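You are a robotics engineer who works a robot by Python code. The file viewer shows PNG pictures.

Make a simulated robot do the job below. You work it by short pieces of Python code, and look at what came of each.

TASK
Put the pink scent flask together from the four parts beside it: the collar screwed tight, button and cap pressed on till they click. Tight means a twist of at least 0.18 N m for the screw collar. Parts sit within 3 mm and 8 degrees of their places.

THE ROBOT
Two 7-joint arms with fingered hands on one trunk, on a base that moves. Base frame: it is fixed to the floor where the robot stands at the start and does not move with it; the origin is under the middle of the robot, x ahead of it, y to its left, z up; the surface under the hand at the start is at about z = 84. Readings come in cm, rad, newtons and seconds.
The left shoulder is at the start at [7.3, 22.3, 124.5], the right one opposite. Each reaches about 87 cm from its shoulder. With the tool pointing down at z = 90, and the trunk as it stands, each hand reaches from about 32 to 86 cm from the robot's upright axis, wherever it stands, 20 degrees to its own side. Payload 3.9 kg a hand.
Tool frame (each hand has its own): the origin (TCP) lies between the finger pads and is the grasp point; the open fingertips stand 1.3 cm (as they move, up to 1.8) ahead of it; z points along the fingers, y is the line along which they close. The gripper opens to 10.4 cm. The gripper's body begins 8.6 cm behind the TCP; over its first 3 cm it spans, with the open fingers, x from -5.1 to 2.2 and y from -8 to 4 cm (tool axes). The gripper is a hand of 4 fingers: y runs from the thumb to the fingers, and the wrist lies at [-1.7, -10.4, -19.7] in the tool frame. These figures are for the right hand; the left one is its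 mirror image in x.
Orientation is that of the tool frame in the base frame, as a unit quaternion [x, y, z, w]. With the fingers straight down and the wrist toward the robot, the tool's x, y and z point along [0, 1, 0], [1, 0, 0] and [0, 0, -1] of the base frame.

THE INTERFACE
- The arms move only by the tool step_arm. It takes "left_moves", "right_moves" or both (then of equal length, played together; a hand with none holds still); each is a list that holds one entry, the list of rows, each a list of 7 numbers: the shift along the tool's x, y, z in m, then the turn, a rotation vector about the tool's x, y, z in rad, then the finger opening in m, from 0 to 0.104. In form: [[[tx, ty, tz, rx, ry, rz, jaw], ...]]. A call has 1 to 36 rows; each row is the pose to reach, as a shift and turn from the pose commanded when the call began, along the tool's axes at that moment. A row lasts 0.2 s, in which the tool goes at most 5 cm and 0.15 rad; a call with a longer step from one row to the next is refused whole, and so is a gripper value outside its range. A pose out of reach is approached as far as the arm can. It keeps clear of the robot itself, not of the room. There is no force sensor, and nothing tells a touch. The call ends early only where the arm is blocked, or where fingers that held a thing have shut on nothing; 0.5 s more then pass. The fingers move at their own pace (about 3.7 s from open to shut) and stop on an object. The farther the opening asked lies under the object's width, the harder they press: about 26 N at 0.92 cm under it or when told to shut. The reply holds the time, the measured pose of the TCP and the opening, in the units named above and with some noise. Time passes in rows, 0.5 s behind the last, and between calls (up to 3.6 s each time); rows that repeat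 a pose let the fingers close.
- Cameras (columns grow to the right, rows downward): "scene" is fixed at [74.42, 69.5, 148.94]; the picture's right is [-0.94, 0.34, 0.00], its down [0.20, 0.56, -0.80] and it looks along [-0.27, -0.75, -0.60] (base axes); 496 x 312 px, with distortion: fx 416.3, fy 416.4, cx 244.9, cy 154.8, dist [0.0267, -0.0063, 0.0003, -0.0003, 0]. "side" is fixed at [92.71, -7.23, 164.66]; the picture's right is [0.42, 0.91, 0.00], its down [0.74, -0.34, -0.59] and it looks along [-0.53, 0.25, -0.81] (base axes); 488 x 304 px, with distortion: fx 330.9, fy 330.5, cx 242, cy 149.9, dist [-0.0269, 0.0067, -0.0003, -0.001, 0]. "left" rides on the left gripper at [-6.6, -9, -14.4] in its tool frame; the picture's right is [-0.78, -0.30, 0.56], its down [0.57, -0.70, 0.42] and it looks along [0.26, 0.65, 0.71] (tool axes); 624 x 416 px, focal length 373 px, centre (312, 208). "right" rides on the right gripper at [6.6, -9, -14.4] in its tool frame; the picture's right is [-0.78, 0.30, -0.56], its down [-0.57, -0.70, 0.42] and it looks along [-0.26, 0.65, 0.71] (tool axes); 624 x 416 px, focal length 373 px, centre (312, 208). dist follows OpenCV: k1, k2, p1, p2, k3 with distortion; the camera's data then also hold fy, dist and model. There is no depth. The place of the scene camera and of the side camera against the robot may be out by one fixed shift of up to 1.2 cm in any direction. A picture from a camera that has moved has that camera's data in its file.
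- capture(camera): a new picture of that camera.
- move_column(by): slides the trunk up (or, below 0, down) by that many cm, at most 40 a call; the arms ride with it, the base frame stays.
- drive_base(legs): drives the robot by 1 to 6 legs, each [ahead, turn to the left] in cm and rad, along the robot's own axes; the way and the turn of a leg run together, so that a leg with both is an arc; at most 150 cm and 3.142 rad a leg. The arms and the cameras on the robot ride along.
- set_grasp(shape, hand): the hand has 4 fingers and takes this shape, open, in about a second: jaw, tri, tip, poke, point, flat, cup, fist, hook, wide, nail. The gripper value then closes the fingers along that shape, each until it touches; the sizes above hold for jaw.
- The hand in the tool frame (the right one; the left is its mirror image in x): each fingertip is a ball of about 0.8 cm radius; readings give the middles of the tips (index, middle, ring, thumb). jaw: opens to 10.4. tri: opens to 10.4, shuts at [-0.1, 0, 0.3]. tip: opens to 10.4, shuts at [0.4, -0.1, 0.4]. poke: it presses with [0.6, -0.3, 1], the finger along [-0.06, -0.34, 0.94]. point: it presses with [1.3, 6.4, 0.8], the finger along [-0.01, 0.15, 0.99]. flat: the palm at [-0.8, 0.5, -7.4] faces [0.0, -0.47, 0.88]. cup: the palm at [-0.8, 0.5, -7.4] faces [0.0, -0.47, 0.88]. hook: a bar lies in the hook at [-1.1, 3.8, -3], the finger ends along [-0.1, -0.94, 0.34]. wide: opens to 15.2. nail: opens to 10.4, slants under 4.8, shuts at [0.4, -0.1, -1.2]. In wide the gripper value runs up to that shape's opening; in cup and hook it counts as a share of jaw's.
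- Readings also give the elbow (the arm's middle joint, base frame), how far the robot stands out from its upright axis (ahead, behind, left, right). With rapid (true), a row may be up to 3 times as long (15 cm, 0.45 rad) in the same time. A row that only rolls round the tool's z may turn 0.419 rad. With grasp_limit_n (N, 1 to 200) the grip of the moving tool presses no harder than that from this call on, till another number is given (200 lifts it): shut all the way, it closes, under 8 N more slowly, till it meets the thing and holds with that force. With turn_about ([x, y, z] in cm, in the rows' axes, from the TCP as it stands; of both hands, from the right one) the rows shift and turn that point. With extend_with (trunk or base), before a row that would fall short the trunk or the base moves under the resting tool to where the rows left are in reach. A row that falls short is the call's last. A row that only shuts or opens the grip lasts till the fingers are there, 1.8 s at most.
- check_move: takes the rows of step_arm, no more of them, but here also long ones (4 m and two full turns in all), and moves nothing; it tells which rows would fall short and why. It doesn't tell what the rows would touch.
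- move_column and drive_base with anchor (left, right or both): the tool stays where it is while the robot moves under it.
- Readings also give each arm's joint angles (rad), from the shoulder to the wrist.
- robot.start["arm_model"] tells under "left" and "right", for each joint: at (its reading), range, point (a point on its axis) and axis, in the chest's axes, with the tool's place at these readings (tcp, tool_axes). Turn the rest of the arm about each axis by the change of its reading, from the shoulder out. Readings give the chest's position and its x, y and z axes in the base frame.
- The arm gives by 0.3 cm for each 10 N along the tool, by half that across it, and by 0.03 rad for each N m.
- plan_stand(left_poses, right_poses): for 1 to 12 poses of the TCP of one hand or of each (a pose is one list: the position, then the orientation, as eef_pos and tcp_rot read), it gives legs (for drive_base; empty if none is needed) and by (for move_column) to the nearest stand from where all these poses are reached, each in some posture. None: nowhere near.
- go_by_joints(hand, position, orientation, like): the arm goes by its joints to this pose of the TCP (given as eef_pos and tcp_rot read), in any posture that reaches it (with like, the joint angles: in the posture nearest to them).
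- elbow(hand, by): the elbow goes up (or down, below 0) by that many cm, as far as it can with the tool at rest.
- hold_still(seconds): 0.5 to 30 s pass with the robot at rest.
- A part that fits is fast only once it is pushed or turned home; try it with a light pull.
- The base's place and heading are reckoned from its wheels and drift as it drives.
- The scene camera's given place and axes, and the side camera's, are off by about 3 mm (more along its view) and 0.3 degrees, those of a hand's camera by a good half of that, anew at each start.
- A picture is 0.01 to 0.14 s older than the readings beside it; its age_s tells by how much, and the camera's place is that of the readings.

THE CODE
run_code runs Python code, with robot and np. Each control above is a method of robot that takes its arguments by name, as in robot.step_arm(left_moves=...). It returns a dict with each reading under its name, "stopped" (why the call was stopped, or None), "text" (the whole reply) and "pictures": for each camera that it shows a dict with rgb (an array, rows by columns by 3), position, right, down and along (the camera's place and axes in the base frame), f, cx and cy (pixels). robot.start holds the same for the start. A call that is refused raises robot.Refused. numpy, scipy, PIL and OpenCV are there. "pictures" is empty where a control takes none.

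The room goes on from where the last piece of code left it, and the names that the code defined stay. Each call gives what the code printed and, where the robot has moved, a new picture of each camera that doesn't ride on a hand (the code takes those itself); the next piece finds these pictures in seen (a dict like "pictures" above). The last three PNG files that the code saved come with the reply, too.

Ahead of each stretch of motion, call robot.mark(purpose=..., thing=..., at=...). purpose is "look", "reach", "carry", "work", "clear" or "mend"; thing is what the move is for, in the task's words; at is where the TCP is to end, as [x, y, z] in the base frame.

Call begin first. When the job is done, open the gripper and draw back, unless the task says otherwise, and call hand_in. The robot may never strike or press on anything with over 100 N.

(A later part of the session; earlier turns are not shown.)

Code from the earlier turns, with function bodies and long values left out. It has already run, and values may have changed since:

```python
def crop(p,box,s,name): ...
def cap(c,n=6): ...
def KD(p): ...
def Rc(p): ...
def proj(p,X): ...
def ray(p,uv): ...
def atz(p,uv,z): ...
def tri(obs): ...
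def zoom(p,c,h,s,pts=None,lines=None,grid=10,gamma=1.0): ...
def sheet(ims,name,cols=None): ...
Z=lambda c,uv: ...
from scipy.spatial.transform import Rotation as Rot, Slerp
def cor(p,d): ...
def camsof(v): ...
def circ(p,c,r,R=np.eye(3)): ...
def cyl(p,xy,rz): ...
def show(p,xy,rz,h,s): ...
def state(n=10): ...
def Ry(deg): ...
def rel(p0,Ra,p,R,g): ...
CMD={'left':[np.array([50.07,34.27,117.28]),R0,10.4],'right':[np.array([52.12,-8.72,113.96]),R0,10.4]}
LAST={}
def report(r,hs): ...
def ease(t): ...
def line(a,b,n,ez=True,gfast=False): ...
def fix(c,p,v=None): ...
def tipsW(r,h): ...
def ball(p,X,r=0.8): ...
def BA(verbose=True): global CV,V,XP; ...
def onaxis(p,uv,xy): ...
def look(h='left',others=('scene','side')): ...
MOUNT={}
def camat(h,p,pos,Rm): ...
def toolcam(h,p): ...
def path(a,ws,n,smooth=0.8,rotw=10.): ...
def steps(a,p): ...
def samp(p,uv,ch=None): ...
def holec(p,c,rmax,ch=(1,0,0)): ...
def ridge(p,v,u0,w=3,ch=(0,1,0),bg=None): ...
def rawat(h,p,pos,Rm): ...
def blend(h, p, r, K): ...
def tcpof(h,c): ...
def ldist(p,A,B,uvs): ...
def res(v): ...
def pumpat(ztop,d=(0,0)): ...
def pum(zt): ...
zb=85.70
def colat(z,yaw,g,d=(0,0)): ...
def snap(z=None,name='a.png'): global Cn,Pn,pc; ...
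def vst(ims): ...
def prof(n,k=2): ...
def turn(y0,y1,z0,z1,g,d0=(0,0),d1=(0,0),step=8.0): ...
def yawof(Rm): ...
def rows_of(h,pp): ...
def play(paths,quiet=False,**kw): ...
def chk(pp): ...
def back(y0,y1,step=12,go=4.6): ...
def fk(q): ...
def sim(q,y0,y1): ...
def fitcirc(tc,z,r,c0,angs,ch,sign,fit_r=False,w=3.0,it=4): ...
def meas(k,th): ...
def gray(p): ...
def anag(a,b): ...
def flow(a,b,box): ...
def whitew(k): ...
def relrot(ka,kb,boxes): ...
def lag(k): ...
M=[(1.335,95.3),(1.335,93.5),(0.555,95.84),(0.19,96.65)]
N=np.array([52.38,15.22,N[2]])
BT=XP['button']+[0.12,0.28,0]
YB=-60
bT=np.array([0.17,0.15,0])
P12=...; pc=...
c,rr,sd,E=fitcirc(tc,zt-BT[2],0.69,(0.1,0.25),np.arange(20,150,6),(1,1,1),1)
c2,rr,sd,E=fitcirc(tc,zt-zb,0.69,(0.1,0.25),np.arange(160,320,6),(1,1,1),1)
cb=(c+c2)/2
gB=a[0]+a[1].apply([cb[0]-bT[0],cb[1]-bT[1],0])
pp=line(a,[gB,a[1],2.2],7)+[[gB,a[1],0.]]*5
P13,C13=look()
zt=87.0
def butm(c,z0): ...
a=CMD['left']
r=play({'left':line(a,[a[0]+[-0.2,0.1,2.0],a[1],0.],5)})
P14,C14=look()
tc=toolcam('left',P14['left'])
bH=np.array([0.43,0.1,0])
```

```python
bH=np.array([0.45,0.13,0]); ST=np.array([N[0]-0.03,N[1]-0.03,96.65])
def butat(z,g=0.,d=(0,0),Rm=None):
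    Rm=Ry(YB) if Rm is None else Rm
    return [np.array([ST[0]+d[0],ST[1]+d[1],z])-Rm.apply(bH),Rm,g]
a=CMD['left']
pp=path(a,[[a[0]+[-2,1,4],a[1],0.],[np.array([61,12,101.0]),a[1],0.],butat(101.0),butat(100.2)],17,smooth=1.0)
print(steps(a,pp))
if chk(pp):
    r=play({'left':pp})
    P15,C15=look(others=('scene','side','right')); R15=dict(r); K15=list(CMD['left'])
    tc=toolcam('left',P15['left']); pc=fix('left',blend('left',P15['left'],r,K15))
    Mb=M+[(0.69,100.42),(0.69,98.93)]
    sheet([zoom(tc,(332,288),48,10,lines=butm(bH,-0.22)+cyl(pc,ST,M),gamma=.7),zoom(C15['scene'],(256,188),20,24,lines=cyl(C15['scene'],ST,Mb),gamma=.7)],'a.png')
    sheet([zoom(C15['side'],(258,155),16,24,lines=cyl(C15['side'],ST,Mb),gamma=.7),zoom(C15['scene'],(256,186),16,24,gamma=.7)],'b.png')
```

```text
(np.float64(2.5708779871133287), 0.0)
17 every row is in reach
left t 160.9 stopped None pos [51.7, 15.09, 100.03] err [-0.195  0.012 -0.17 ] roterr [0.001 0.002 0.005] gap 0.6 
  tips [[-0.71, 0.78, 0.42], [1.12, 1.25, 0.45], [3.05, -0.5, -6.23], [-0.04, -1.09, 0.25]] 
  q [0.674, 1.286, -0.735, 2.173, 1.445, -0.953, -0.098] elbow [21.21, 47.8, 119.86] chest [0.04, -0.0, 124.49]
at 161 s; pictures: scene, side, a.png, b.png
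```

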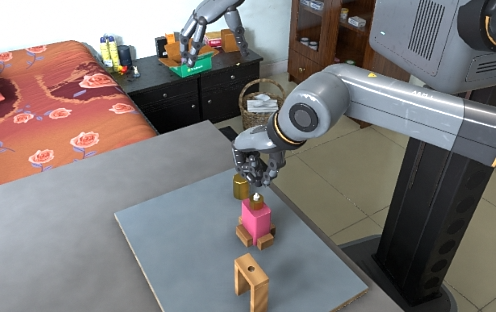

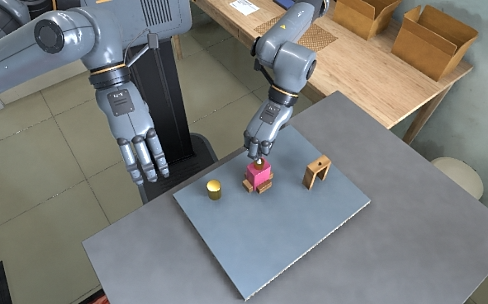

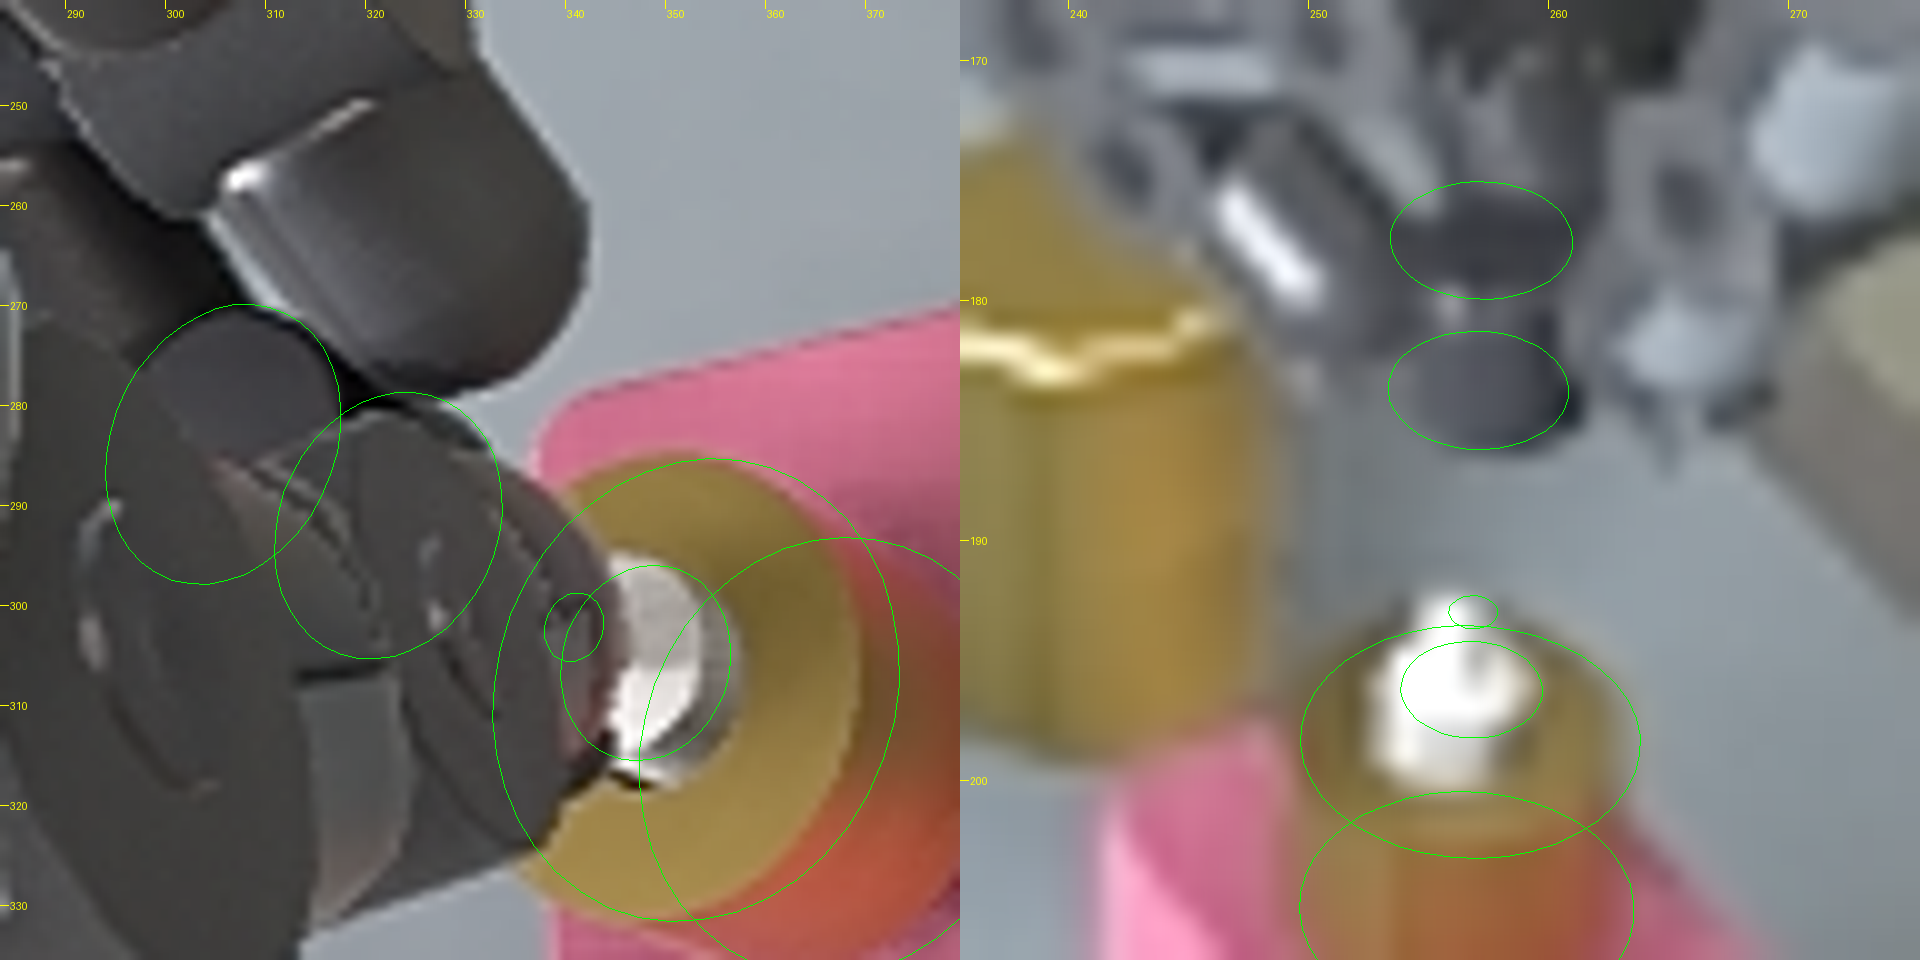

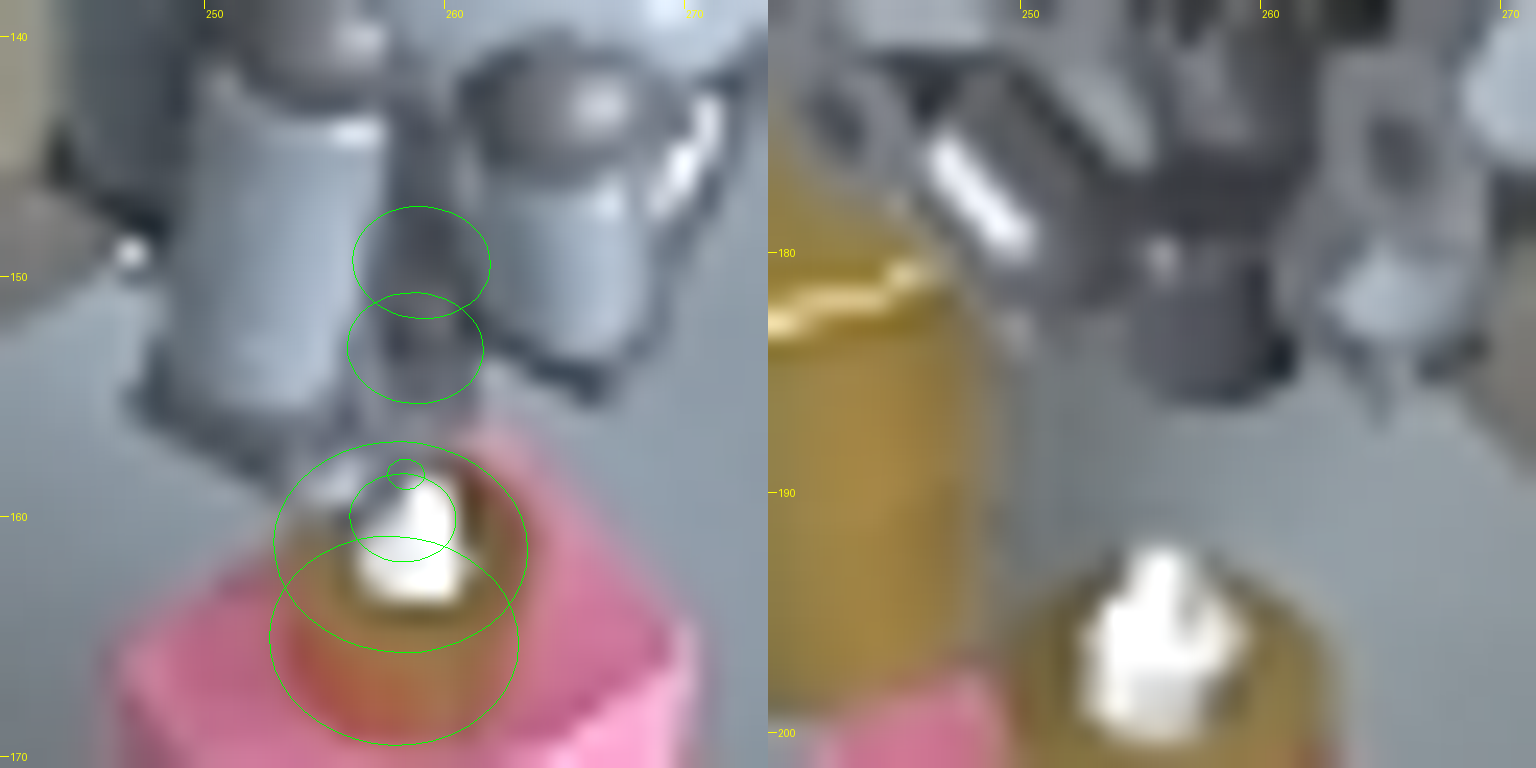

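```python
tc=toolcam('left',P15['left']); ZT=100.05
cc,rr,sd,E1=fitcirc(tc,ZT-95.3,1.335,(0.6,0.3),np.r_[np.arange(125,200,5),np.arange(250,325,5)],(0,1,-1),-1); print('collar',cc,sd)
cc2,rr,sd,E2=fitcirc(tc,ZT-95.3,1.335,cc,np.arange(130,320,5),(-1,1.5,-0.3),-1); print('collar',cc2,sd)
cs,rr,sd,E3=fitcirc(tc,ZT-95.84,0.555,cc,np.arange(140,300,6),(0,0,1),-1); print('boss',cs,sd)
cbt,rr,sd,E4=fitcirc(tc,-0.3,0.63,(0.43,0.08),np.arange(85,215,6),(1,1,1),-1); print('button top',cbt,sd)
cbb,rr,sd,E5=fitcirc(tc,1.19,0.69,(0.43,0.08),np.arange(172,205,3),(1,1,1),1); print('button bottom',cbb,sd)
print(P15['left']['position']-K15[1].apply(MOUNT['left'][0]),P13['left']['position']-K15[1].apply(MOUNT['left'][0]))
sheet([zoom(tc,(332,296),44,11,pts=np.vstack([E2,E3,E4,E5]),lines=butm(cbt,-0.3),gamma=.6)],'a.png')
p=C15['scene']; a=p['rgb']
for v in (183,184,185,186): print(v,np.round(a[v,251:265].mean(1)).astype(int))
for v in (193,194,196,197): print(v,np.round(a[v,251:265,2]).astype(int))
for v in (195,197,203,205): print(v,np.round(a[v,246:267,1]-a[v,246:267,2]).astype(int))
```

```text
collar [0.759 0.304] 0.19107812752653872
collar [0.769 0.312] 0.18906054310142661
boss [0.691 0.312] 0.41092738920074956
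button top [0.419 0.081] 0.6275832205835535
button bottom [ 0.268 -0.422] 0.9718389198396091
[ 51.617  15.085 100.11 ] [73.917  6.735 86.83 ]
183 [ 73  71  79  82  65  63  55  53  45  32  55  75  80 134]
184 [86 75 84 80 66 62 57 53 45 33 22 76 71 64]
185 [ 86  85  87  86  70  63  57  52  44  30  26 102 105  75]
186 [ 87  86  87  91  88  70  55  49  40  61 102 122 124 108]
193 [ 83  83  77  69 183 255 163  94 112 129 135 138 138 139]
194 [ 71  57  44  86 223 255 172 114  64  84 121 136 139 139]
196 [ 37  36 133 255 255 252 207 223 140  53  45  66 110 129]
197 [ 34  32 118 255 255 255 251 213  96  41  42  50  90 126]
195 [52 43 29 17 15 21 22 16  0  0  0  4 10 19 24 20 10 -1 -6 -8 -8]
197 [38 23 13 15 27 33 27 15  0  0  0  2  9 22 35 40 33 16  2 -6 -7]
203 [-33 -29 -17   5  27  41  46  47  45  44  44  43  41  38  34  26  14   1  -8 -10  -8]
205 [-34 -30 -20   0  22  37  43  42  40  38  36  35  32  31  29  22  10  -5 -15 -18 -16]
at 161 s; pictures: a.png
```

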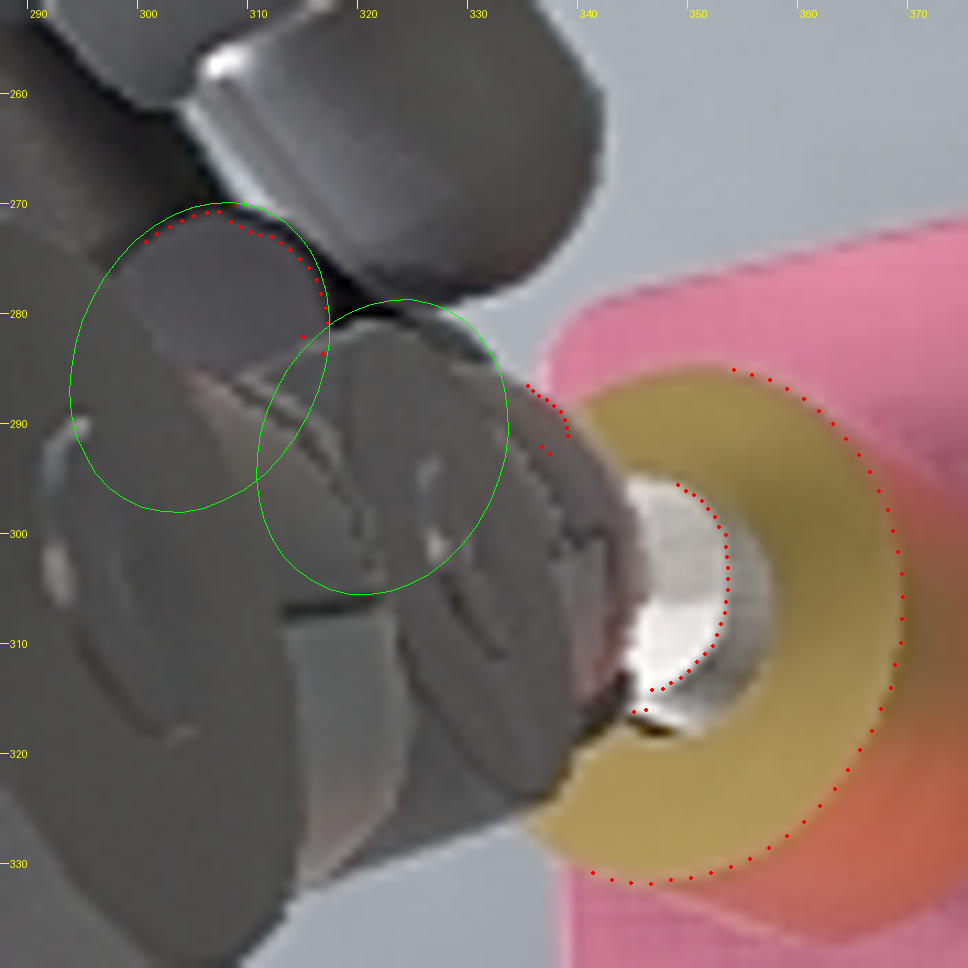

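```python
CMD['left'][0]=CMD['left'][0]+[-0.2,0,-0.15]
a=CMD['left']; tB=a[0]+[0.31,-0.05,0]
robot.mark(purpose='carry',thing='button',at=[float(tB[0]),float(tB[1]),97.3])
pp=path(a,[[np.r_[tB[:2],98.9],a[1],0.],[np.r_[tB[:2],98.15],a[1],0.]],7,smooth=0.15)
r=play({'left':pp})
def snapb():
    global Pn,Cn,tc
    Pn,Cn=look(); tc=toolcam('left',Pn['left']); K=CMD['left']
    zc=(Pn['left']['position']-K[1].apply(MOUNT['left'][0])); print('cam tcp',zc)
    SB.append((Pn,dict(LAST),list(K)))
    sheet([zoom(tc,(326,288),48,10,gamma=.6),zoom(Cn['scene'],(256,194),16,30,gamma=.7,grid=5)],'a.png')
SB=[]; snapb()
cc2,rr,sd,E2=fitcirc(tc,98.15-95.3,1.335,(0.5,0.1),np.arange(170,290,5),(-1,1.5,-0.3),-1); print('collar',cc2,sd)
a=Cn['scene']['rgb']
for v in (190,191,192,193): print(v,np.round(a[v,249:265].mean(1)).astype(int))
for v in (194,195,196,197): print(v,np.round(a[v,249:265,2]).astype(int))
```

```text
left t 162.5 stopped None pos [51.92, 15.1, 98.29] err [-0.085  0.072  0.14 ] roterr [0.001 0.002 0.005] gap 0.6 
  tips [[-0.71, 0.78, 0.42], [1.12, 1.25, 0.45], [3.05, -0.5, -6.23], [-0.04, -1.09, 0.25]] 
  q [0.654, 1.258, -0.763, 2.149, 1.408, -0.93, -0.11] elbow [21.03, 47.55, 118.57] chest [0.04, 0.01, 124.49]
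cam tcp [51.887 15.105 98.24 ]
collar [0.59  0.159] 0.09283349350091798
190 [ 69  65  54  40  56  65  62  57  49  38  52  79  82 145 161 154]
191 [ 71  61  64  81  72  66  63  59  52  38  42  74  68 126 156 146]
192 [ 88  70  77  82  68  64  63  58  52  40  25  64  77  68  94 116]
193 [ 94  75  74  79  71  62  58  54  48  36  26  87 124  92  72  93]
194 [ 71  70  63  49  42  66  69  62  43  35  43  88 142 137  98 109]
195 [ 63  55  39  28  53 208 212 253 155 122  75  48  58 112 125 127]
196 [ 63  38  29  28 110 226 234 237 169 153  99  44  38  62 112 125]
197 [ 53  30  26  28 136 241 214 206 192 149  73  37  35  41  84 122]
at 163 s; pictures: scene, side, a.png
```

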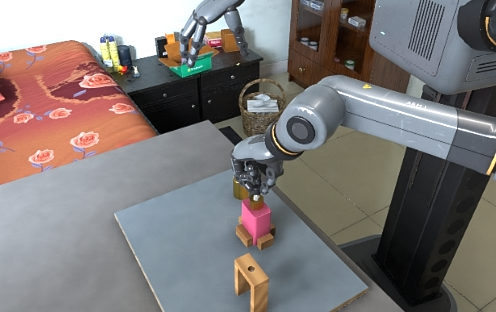

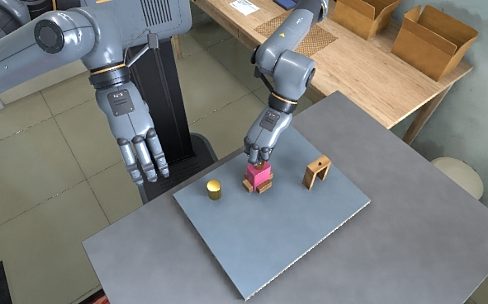

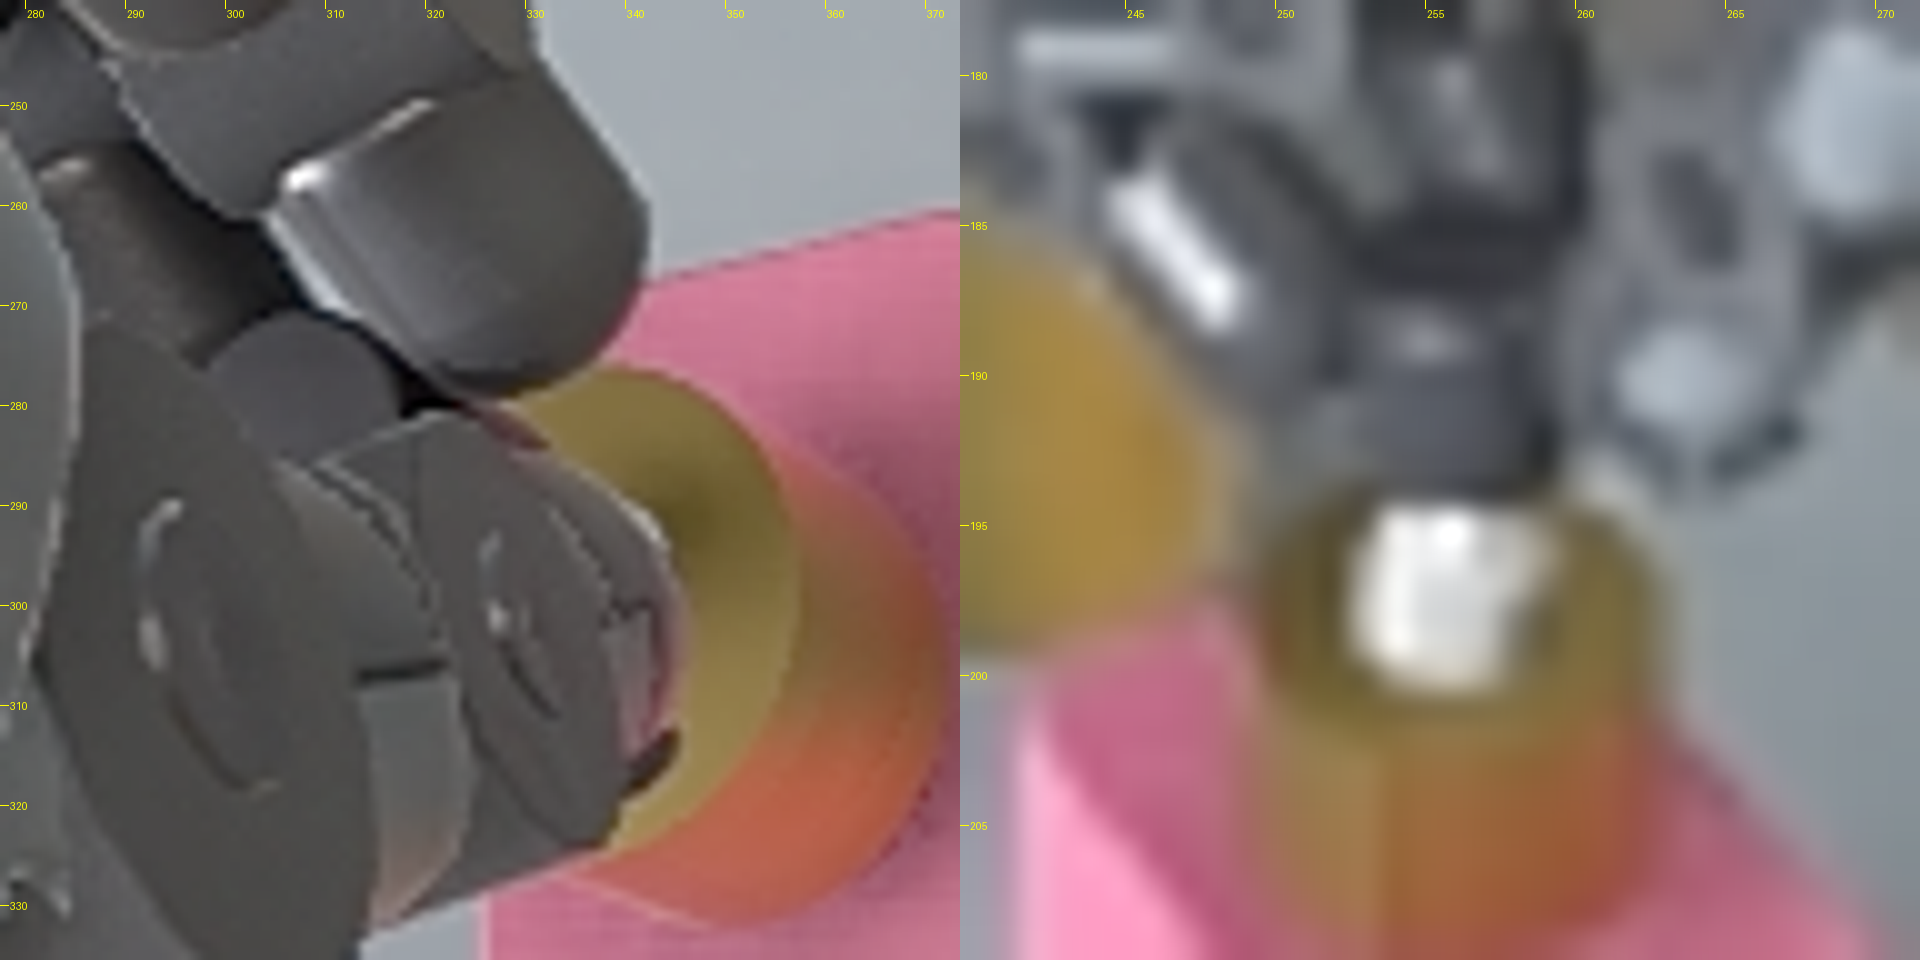

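```python
tB=tB+0.02*np.array([0.916,-0.406,0])+0.02*np.array([0.406,0.916,0])
a=CMD['left']
r=play({'left':line(a,[np.r_[tB[:2],97.35],a[1],0.],6)}); snapb()
sheet([zoom(anag(SB[-2][0]['left'],SB[-1][0]['left']),(326,288),48,10,gamma=.6)],'b.png')
cc2,rr,sd,E2=fitcirc(tc,97.35-95.3,1.335,(0.5,0.1),np.arange(170,290,5),(-1,1.5,-0.3),-1); print('collar',cc2,sd)
```

```text
left t 163.9 stopped None pos [51.93, 15.05, 97.54] err [-0.102  0.012  0.19 ] roterr [0.001 0.002 0.005] gap 0.6 
  tips [[-0.71, 0.78, 0.42], [1.12, 1.25, 0.45], [3.05, -0.5, -6.23], [-0.04, -1.09, 0.25]] 
  q [0.648, 1.248, -0.773, 2.142, 1.391, -0.922, -0.113] elbow [21.19, 47.47, 118.51] chest [0.03, 0.01, 124.49]
cam tcp [51.987 14.945 97.36 ]
collar [ 0.565 -0.012] 0.6187778122567891
at 164 s; pictures: scene, side, a.png, b.png
```

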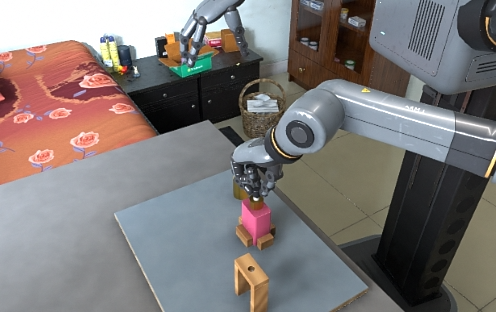

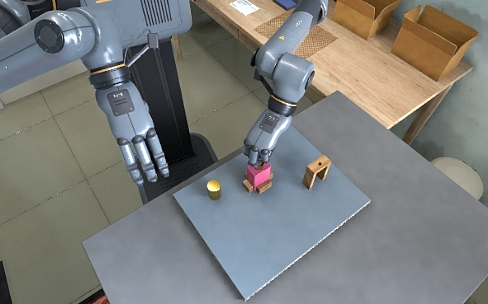

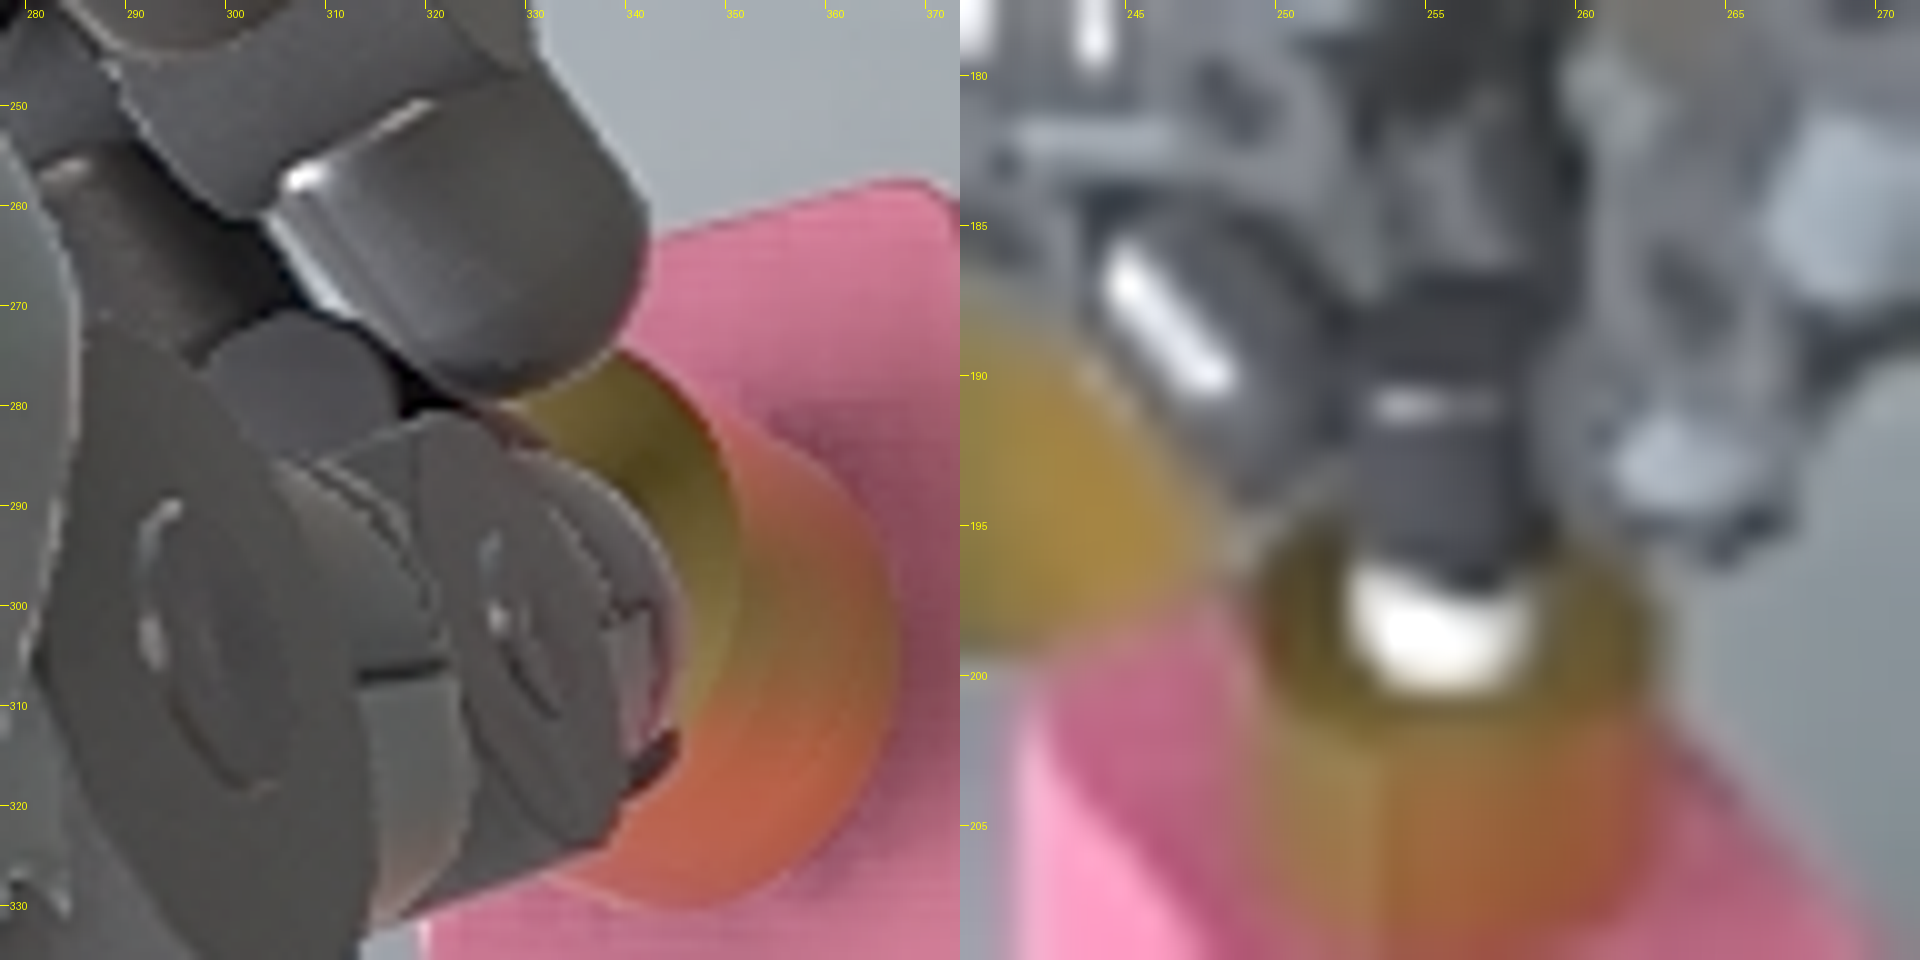

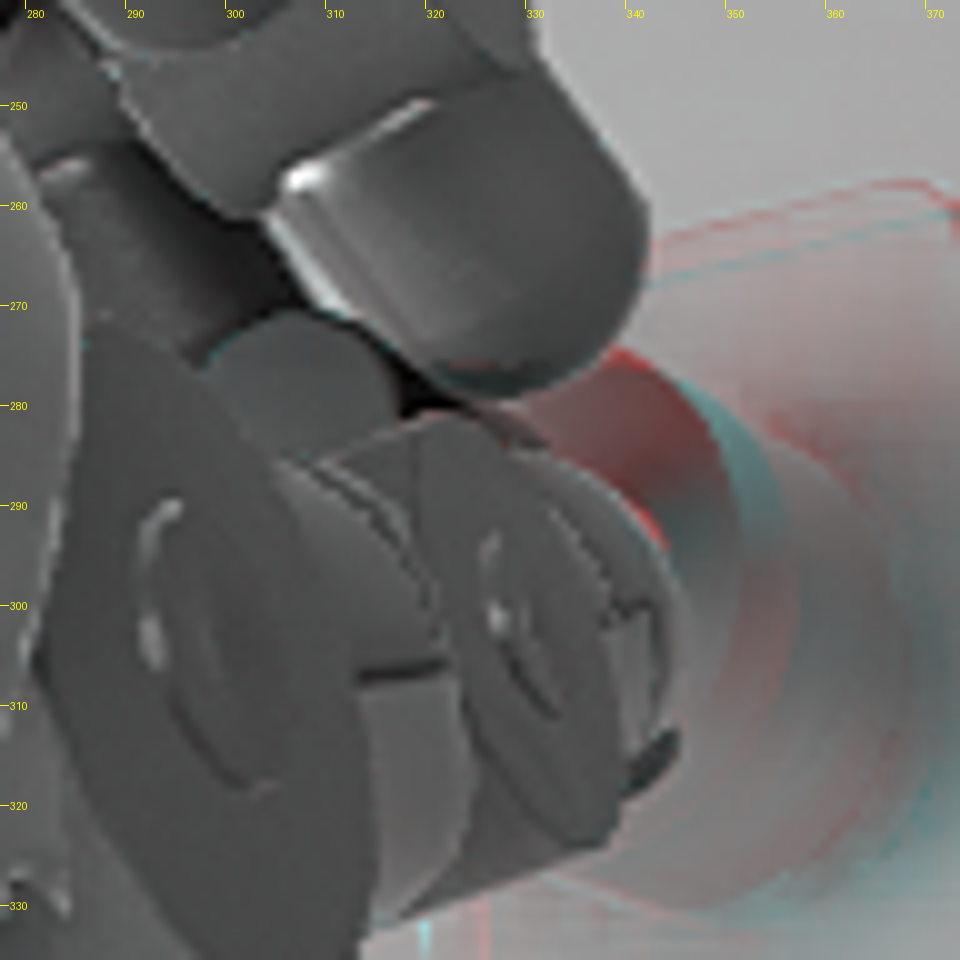

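```python
robot.mark(purpose='work',thing='button',at=[float(tB[0]),float(tB[1]),96.95])
a=CMD['left']
r=play({'left':line(a,[np.r_[tB[:2],96.95],a[1],0.],4)}); snapb()
sheet([zoom(anag(SB[-2][0]['left'],SB[-1][0]['left']),(326,288),48,10,gamma=.6),zoom(anag(SB[-2][0]['scene'],SB[-1][0]['scene']),(256,194),16,30,gamma=.7,grid=5)],'b.png')
```

```text
left t 165.2 stopped None pos [51.96, 14.94, 97.33] err [-0.072 -0.098  0.38 ] roterr [0.    0.    0.005] gap 0.74 
  tips [[-0.74, 0.69, 0.35], [1.17, 1.22, 0.28], [3.04, -0.39, -6.38], [-0.04, -1.09, 0.25]] 
  q [0.646, 1.244, -0.777, 2.138, 1.384, -0.918, -0.115] elbow [21.14, 47.53, 118.66] chest [0.01, -0.07, 124.5]
cam tcp [51.947 14.855 97.26 ]
at 165 s; pictures: scene, side, a.png, b.png
```

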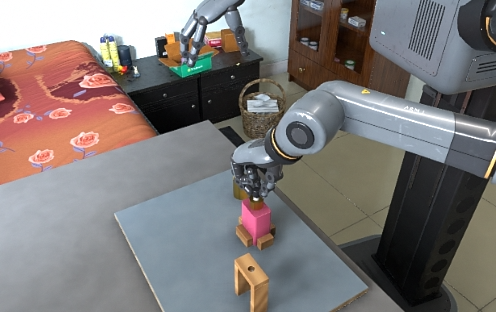

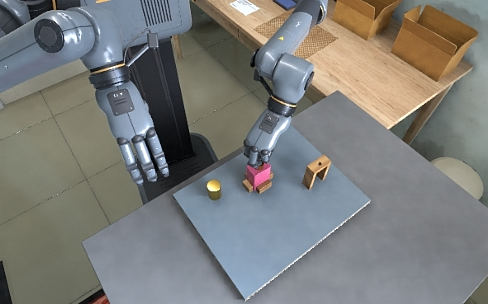

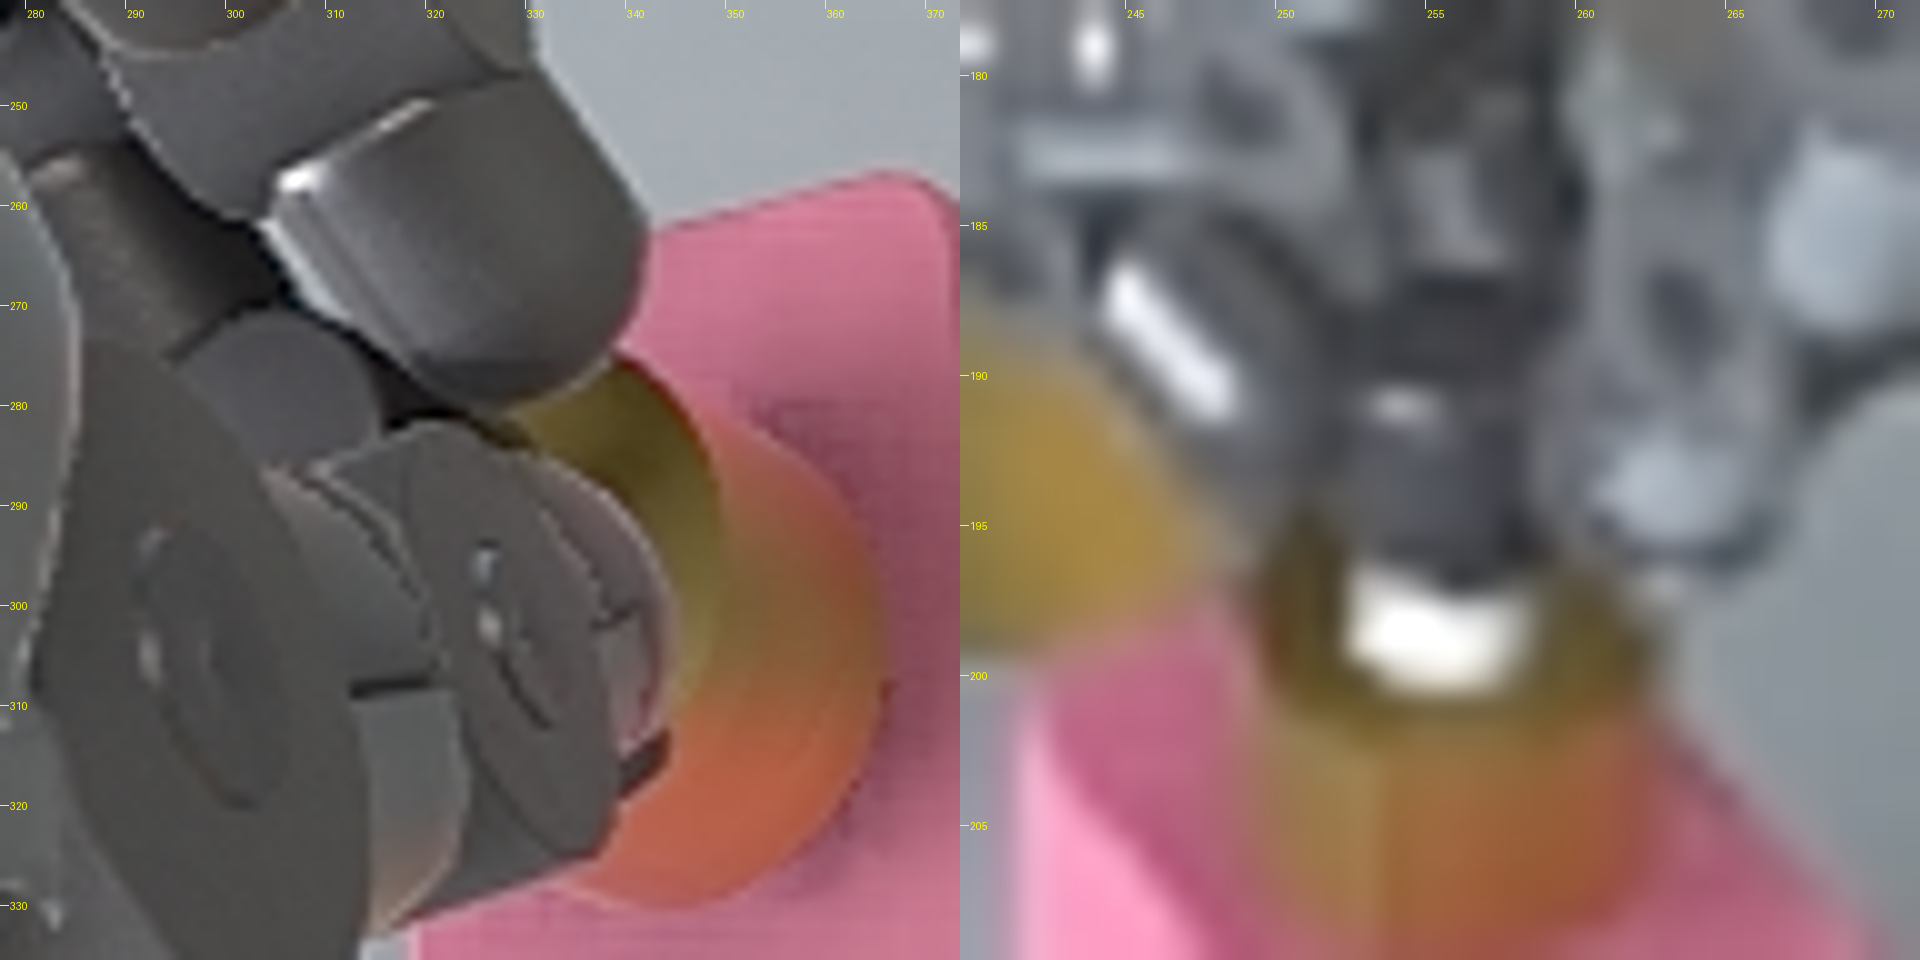

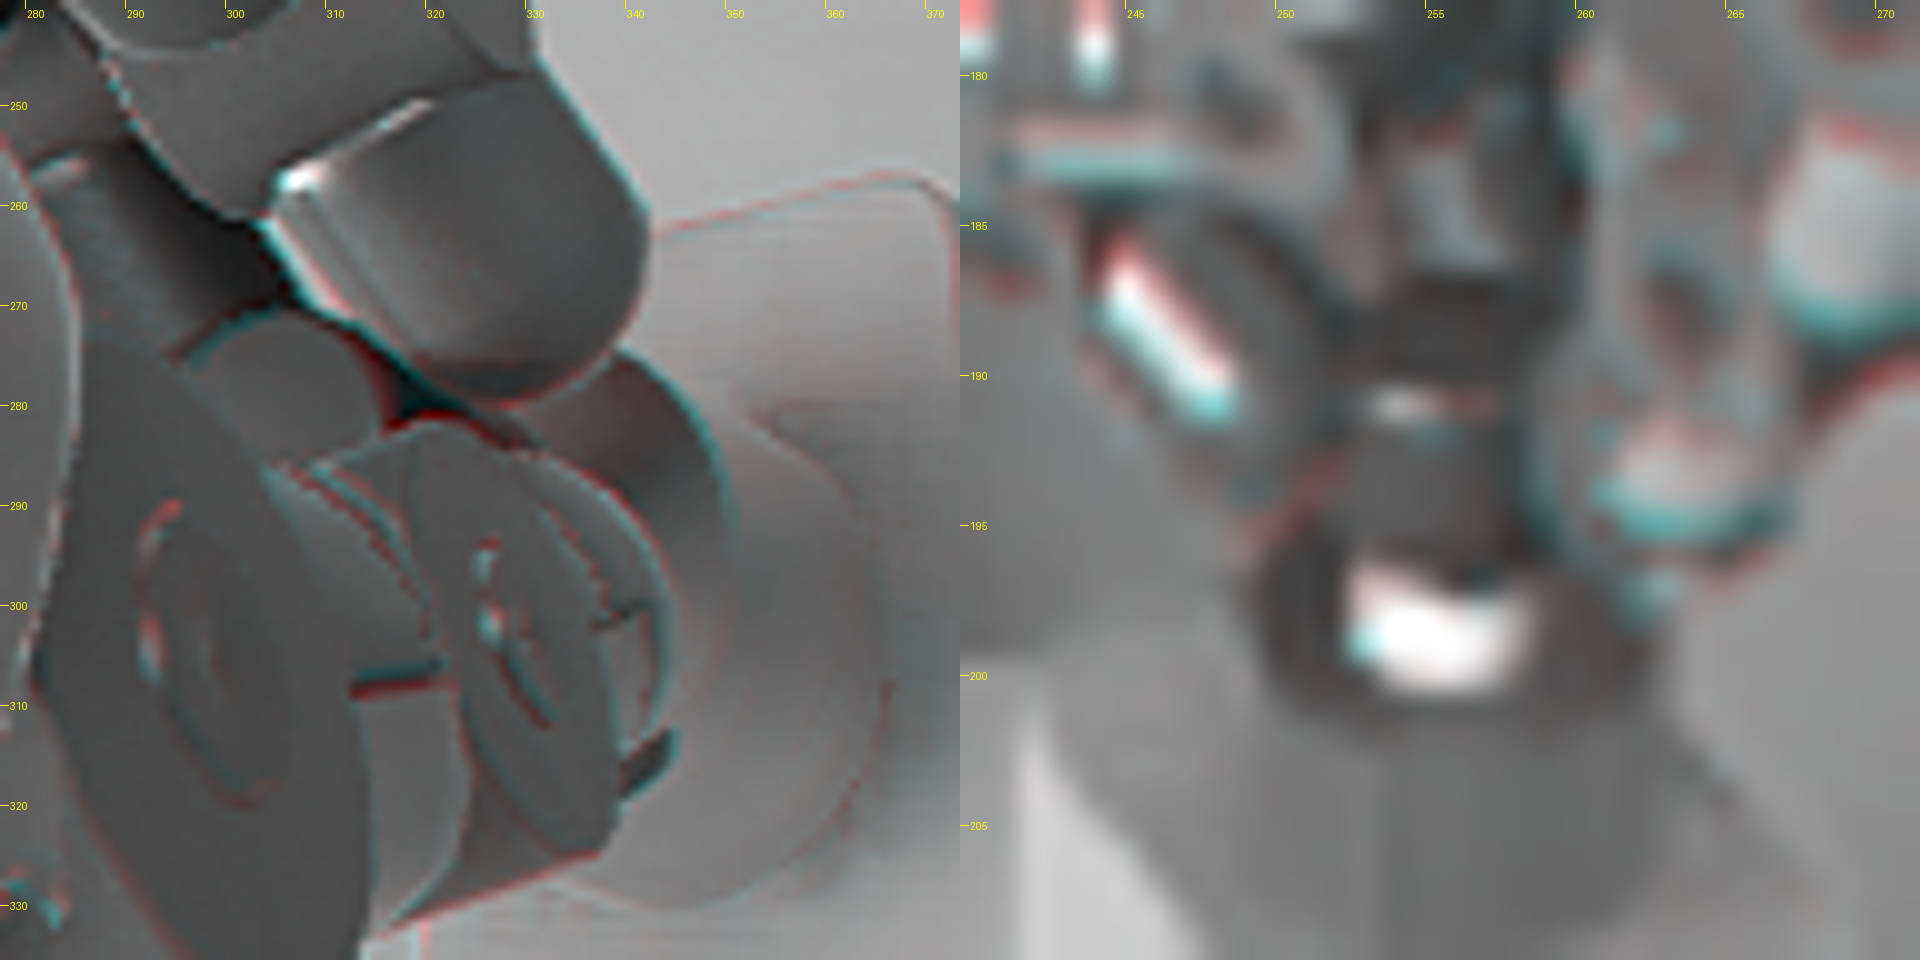

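```python
a=CMD['left']
STx=np.array([51.94,15.03,0])+Ry(YB).apply([0.44,0.09,0]); print(STx)
fdir=np.array([0.06,-0.34,0.94]); fdir/=np.linalg.norm(fdir)
fw=Ry(YB).apply(fdir); axv=np.cross(fw,[0,0,-1.]); Rk=Rot.from_rotvec(axv/np.linalg.norm(axv)*np.arcsin(np.linalg.norm(axv)))*Ry(YB)
pk=np.array([-0.6,-0.3,1.0])
def pokeat(z,xy,g=0.): return [np.array([xy[0],xy[1],z])-Rk.apply(pk),Rk,g]
robot.mark(purpose='reach',thing='button',at=[float(v) for v in pokeat(97.75,STx)[0]])
o=[np.r_[a[0][:2],97.2],a[1],3.2]
up=pokeat(100.3,STx,3.2)
pp=[o]*4+path(o,[[o[0]+[0,0,2.2],a[1],3.2],up],9,smooth=0.3)
print(steps(a,pp))
r=play({'left':pp})
P16,C16=look(); K16=list(CMD['left']); R16=dict(r)
r=robot.set_grasp(shape='poke',hand='left'); report(r,['left']); print(r['text'])
snapb(); pc=fix('left',blend('left',Pn['left'],r,CMD['left']))
Mb=[(0.69,97.75),(0.69,96.26),(1.335,95.3)]
T=tipsW(r,'left')
sheet([zoom(pc,(340,290),60,8,lines=cyl(pc,STx,Mb)+[ball(pc,T[0],.75)],gamma=.7),zoom(Cn['scene'],(256,188),20,24,lines=cyl(Cn['scene'],STx,Mb)+[ball(Cn['scene'],T[0],.75)],gamma=.7,grid=5)],'a.png')
```

```text
[52.366 15.172  0.   ]
(np.float64(0.7979909934935704), 0.09494018790286772)
left t 168.3 stopped None pos [52.84, 15.64, 101.23] err [-0.074  0.093 -0.075] roterr [-0.001  0.001  0.002] gap 3.23 
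  tips [[-0.96, 2.3, 0.36], [1.13, 2.37, 0.5], [2.95, -0.66, -5.41], [-0.01, -2.51, 0.3]] 
  q [0.436, 1.347, -0.531, 2.131, 1.799, -0.649, -0.454] elbow [16.86, 49.54, 119.28] chest [-0.07, 0.02, 124.44]
left t 169.9 stopped None pos [52.83, 15.65, 101.25] err [-0.084  0.103 -0.055] roterr [-0.003  0.     0.002] gap 0.0 
  tips [[-0.69, 0.35, 0.34], [1.06, -0.26, -3.98], [2.92, -0.71, -5.0], [-1.32, 0.01, -3.61]] 
  q [0.436, 1.347, -0.531, 2.131, 1.799, -0.649, -0.454] elbow [16.86, 49.54, 119.28] chest [-0.08, 0.04, 124.44]
time_s: 169.9
left_eef_pos: [52.83, 15.65, 101.25]
left_tcp_rot: [0.951, 0.256, 0.015, 0.176]
left_finger_gap: 0.0
left_shape: poke
left_fingertips: [[-0.69, 0.35, 0.34], [1.06, -0.26, -3.98], [2.92, -0.71, -5.0], [-1.32, 0.01, -3.61]]
left_joint angles: [0.436, 1.347, -0.531, 2.131, 1.799, -0.649, -0.454]
left_elbow: [16.86, 49.54, 119.28]
right_eef_pos: [52.09, -8.62, 113.96]
right_tcp_rot: [0.707, 0.707, -0.001, -0.001]
right_finger_gap: 10.37
right_shape: jaw
right_fingertips: [[1.2, 5.85, 0.36], [-1.09, 6.0, 0.46], [-3.45, 6.03, 0.01], [-0.13, -6.04, 0.08]]
right_joint angles: [1.11, 1.007, -0.646, 1.991, -2.119, 1.672, -2.138]
right_elbow: [30.62, -41.13, 122.99]
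trunk travel left (down, up): [-69.8, 24.2]
robot x, y, heading: [-0.18, -0.02, -0.001]
stands out: [59.8, 23.5, 56.7, 48.6]
chest position: [-0.08, 0.04, 124.44]
chest axes: [[1.0, 0.0, -0.0001], [0.0, 1.0, -0.0001], [0.0001, 0.0001, 1.0]]
cam tcp [ 52.848  15.515 101.33 ]
at 170 s; pictures: scene, side, a.png
```

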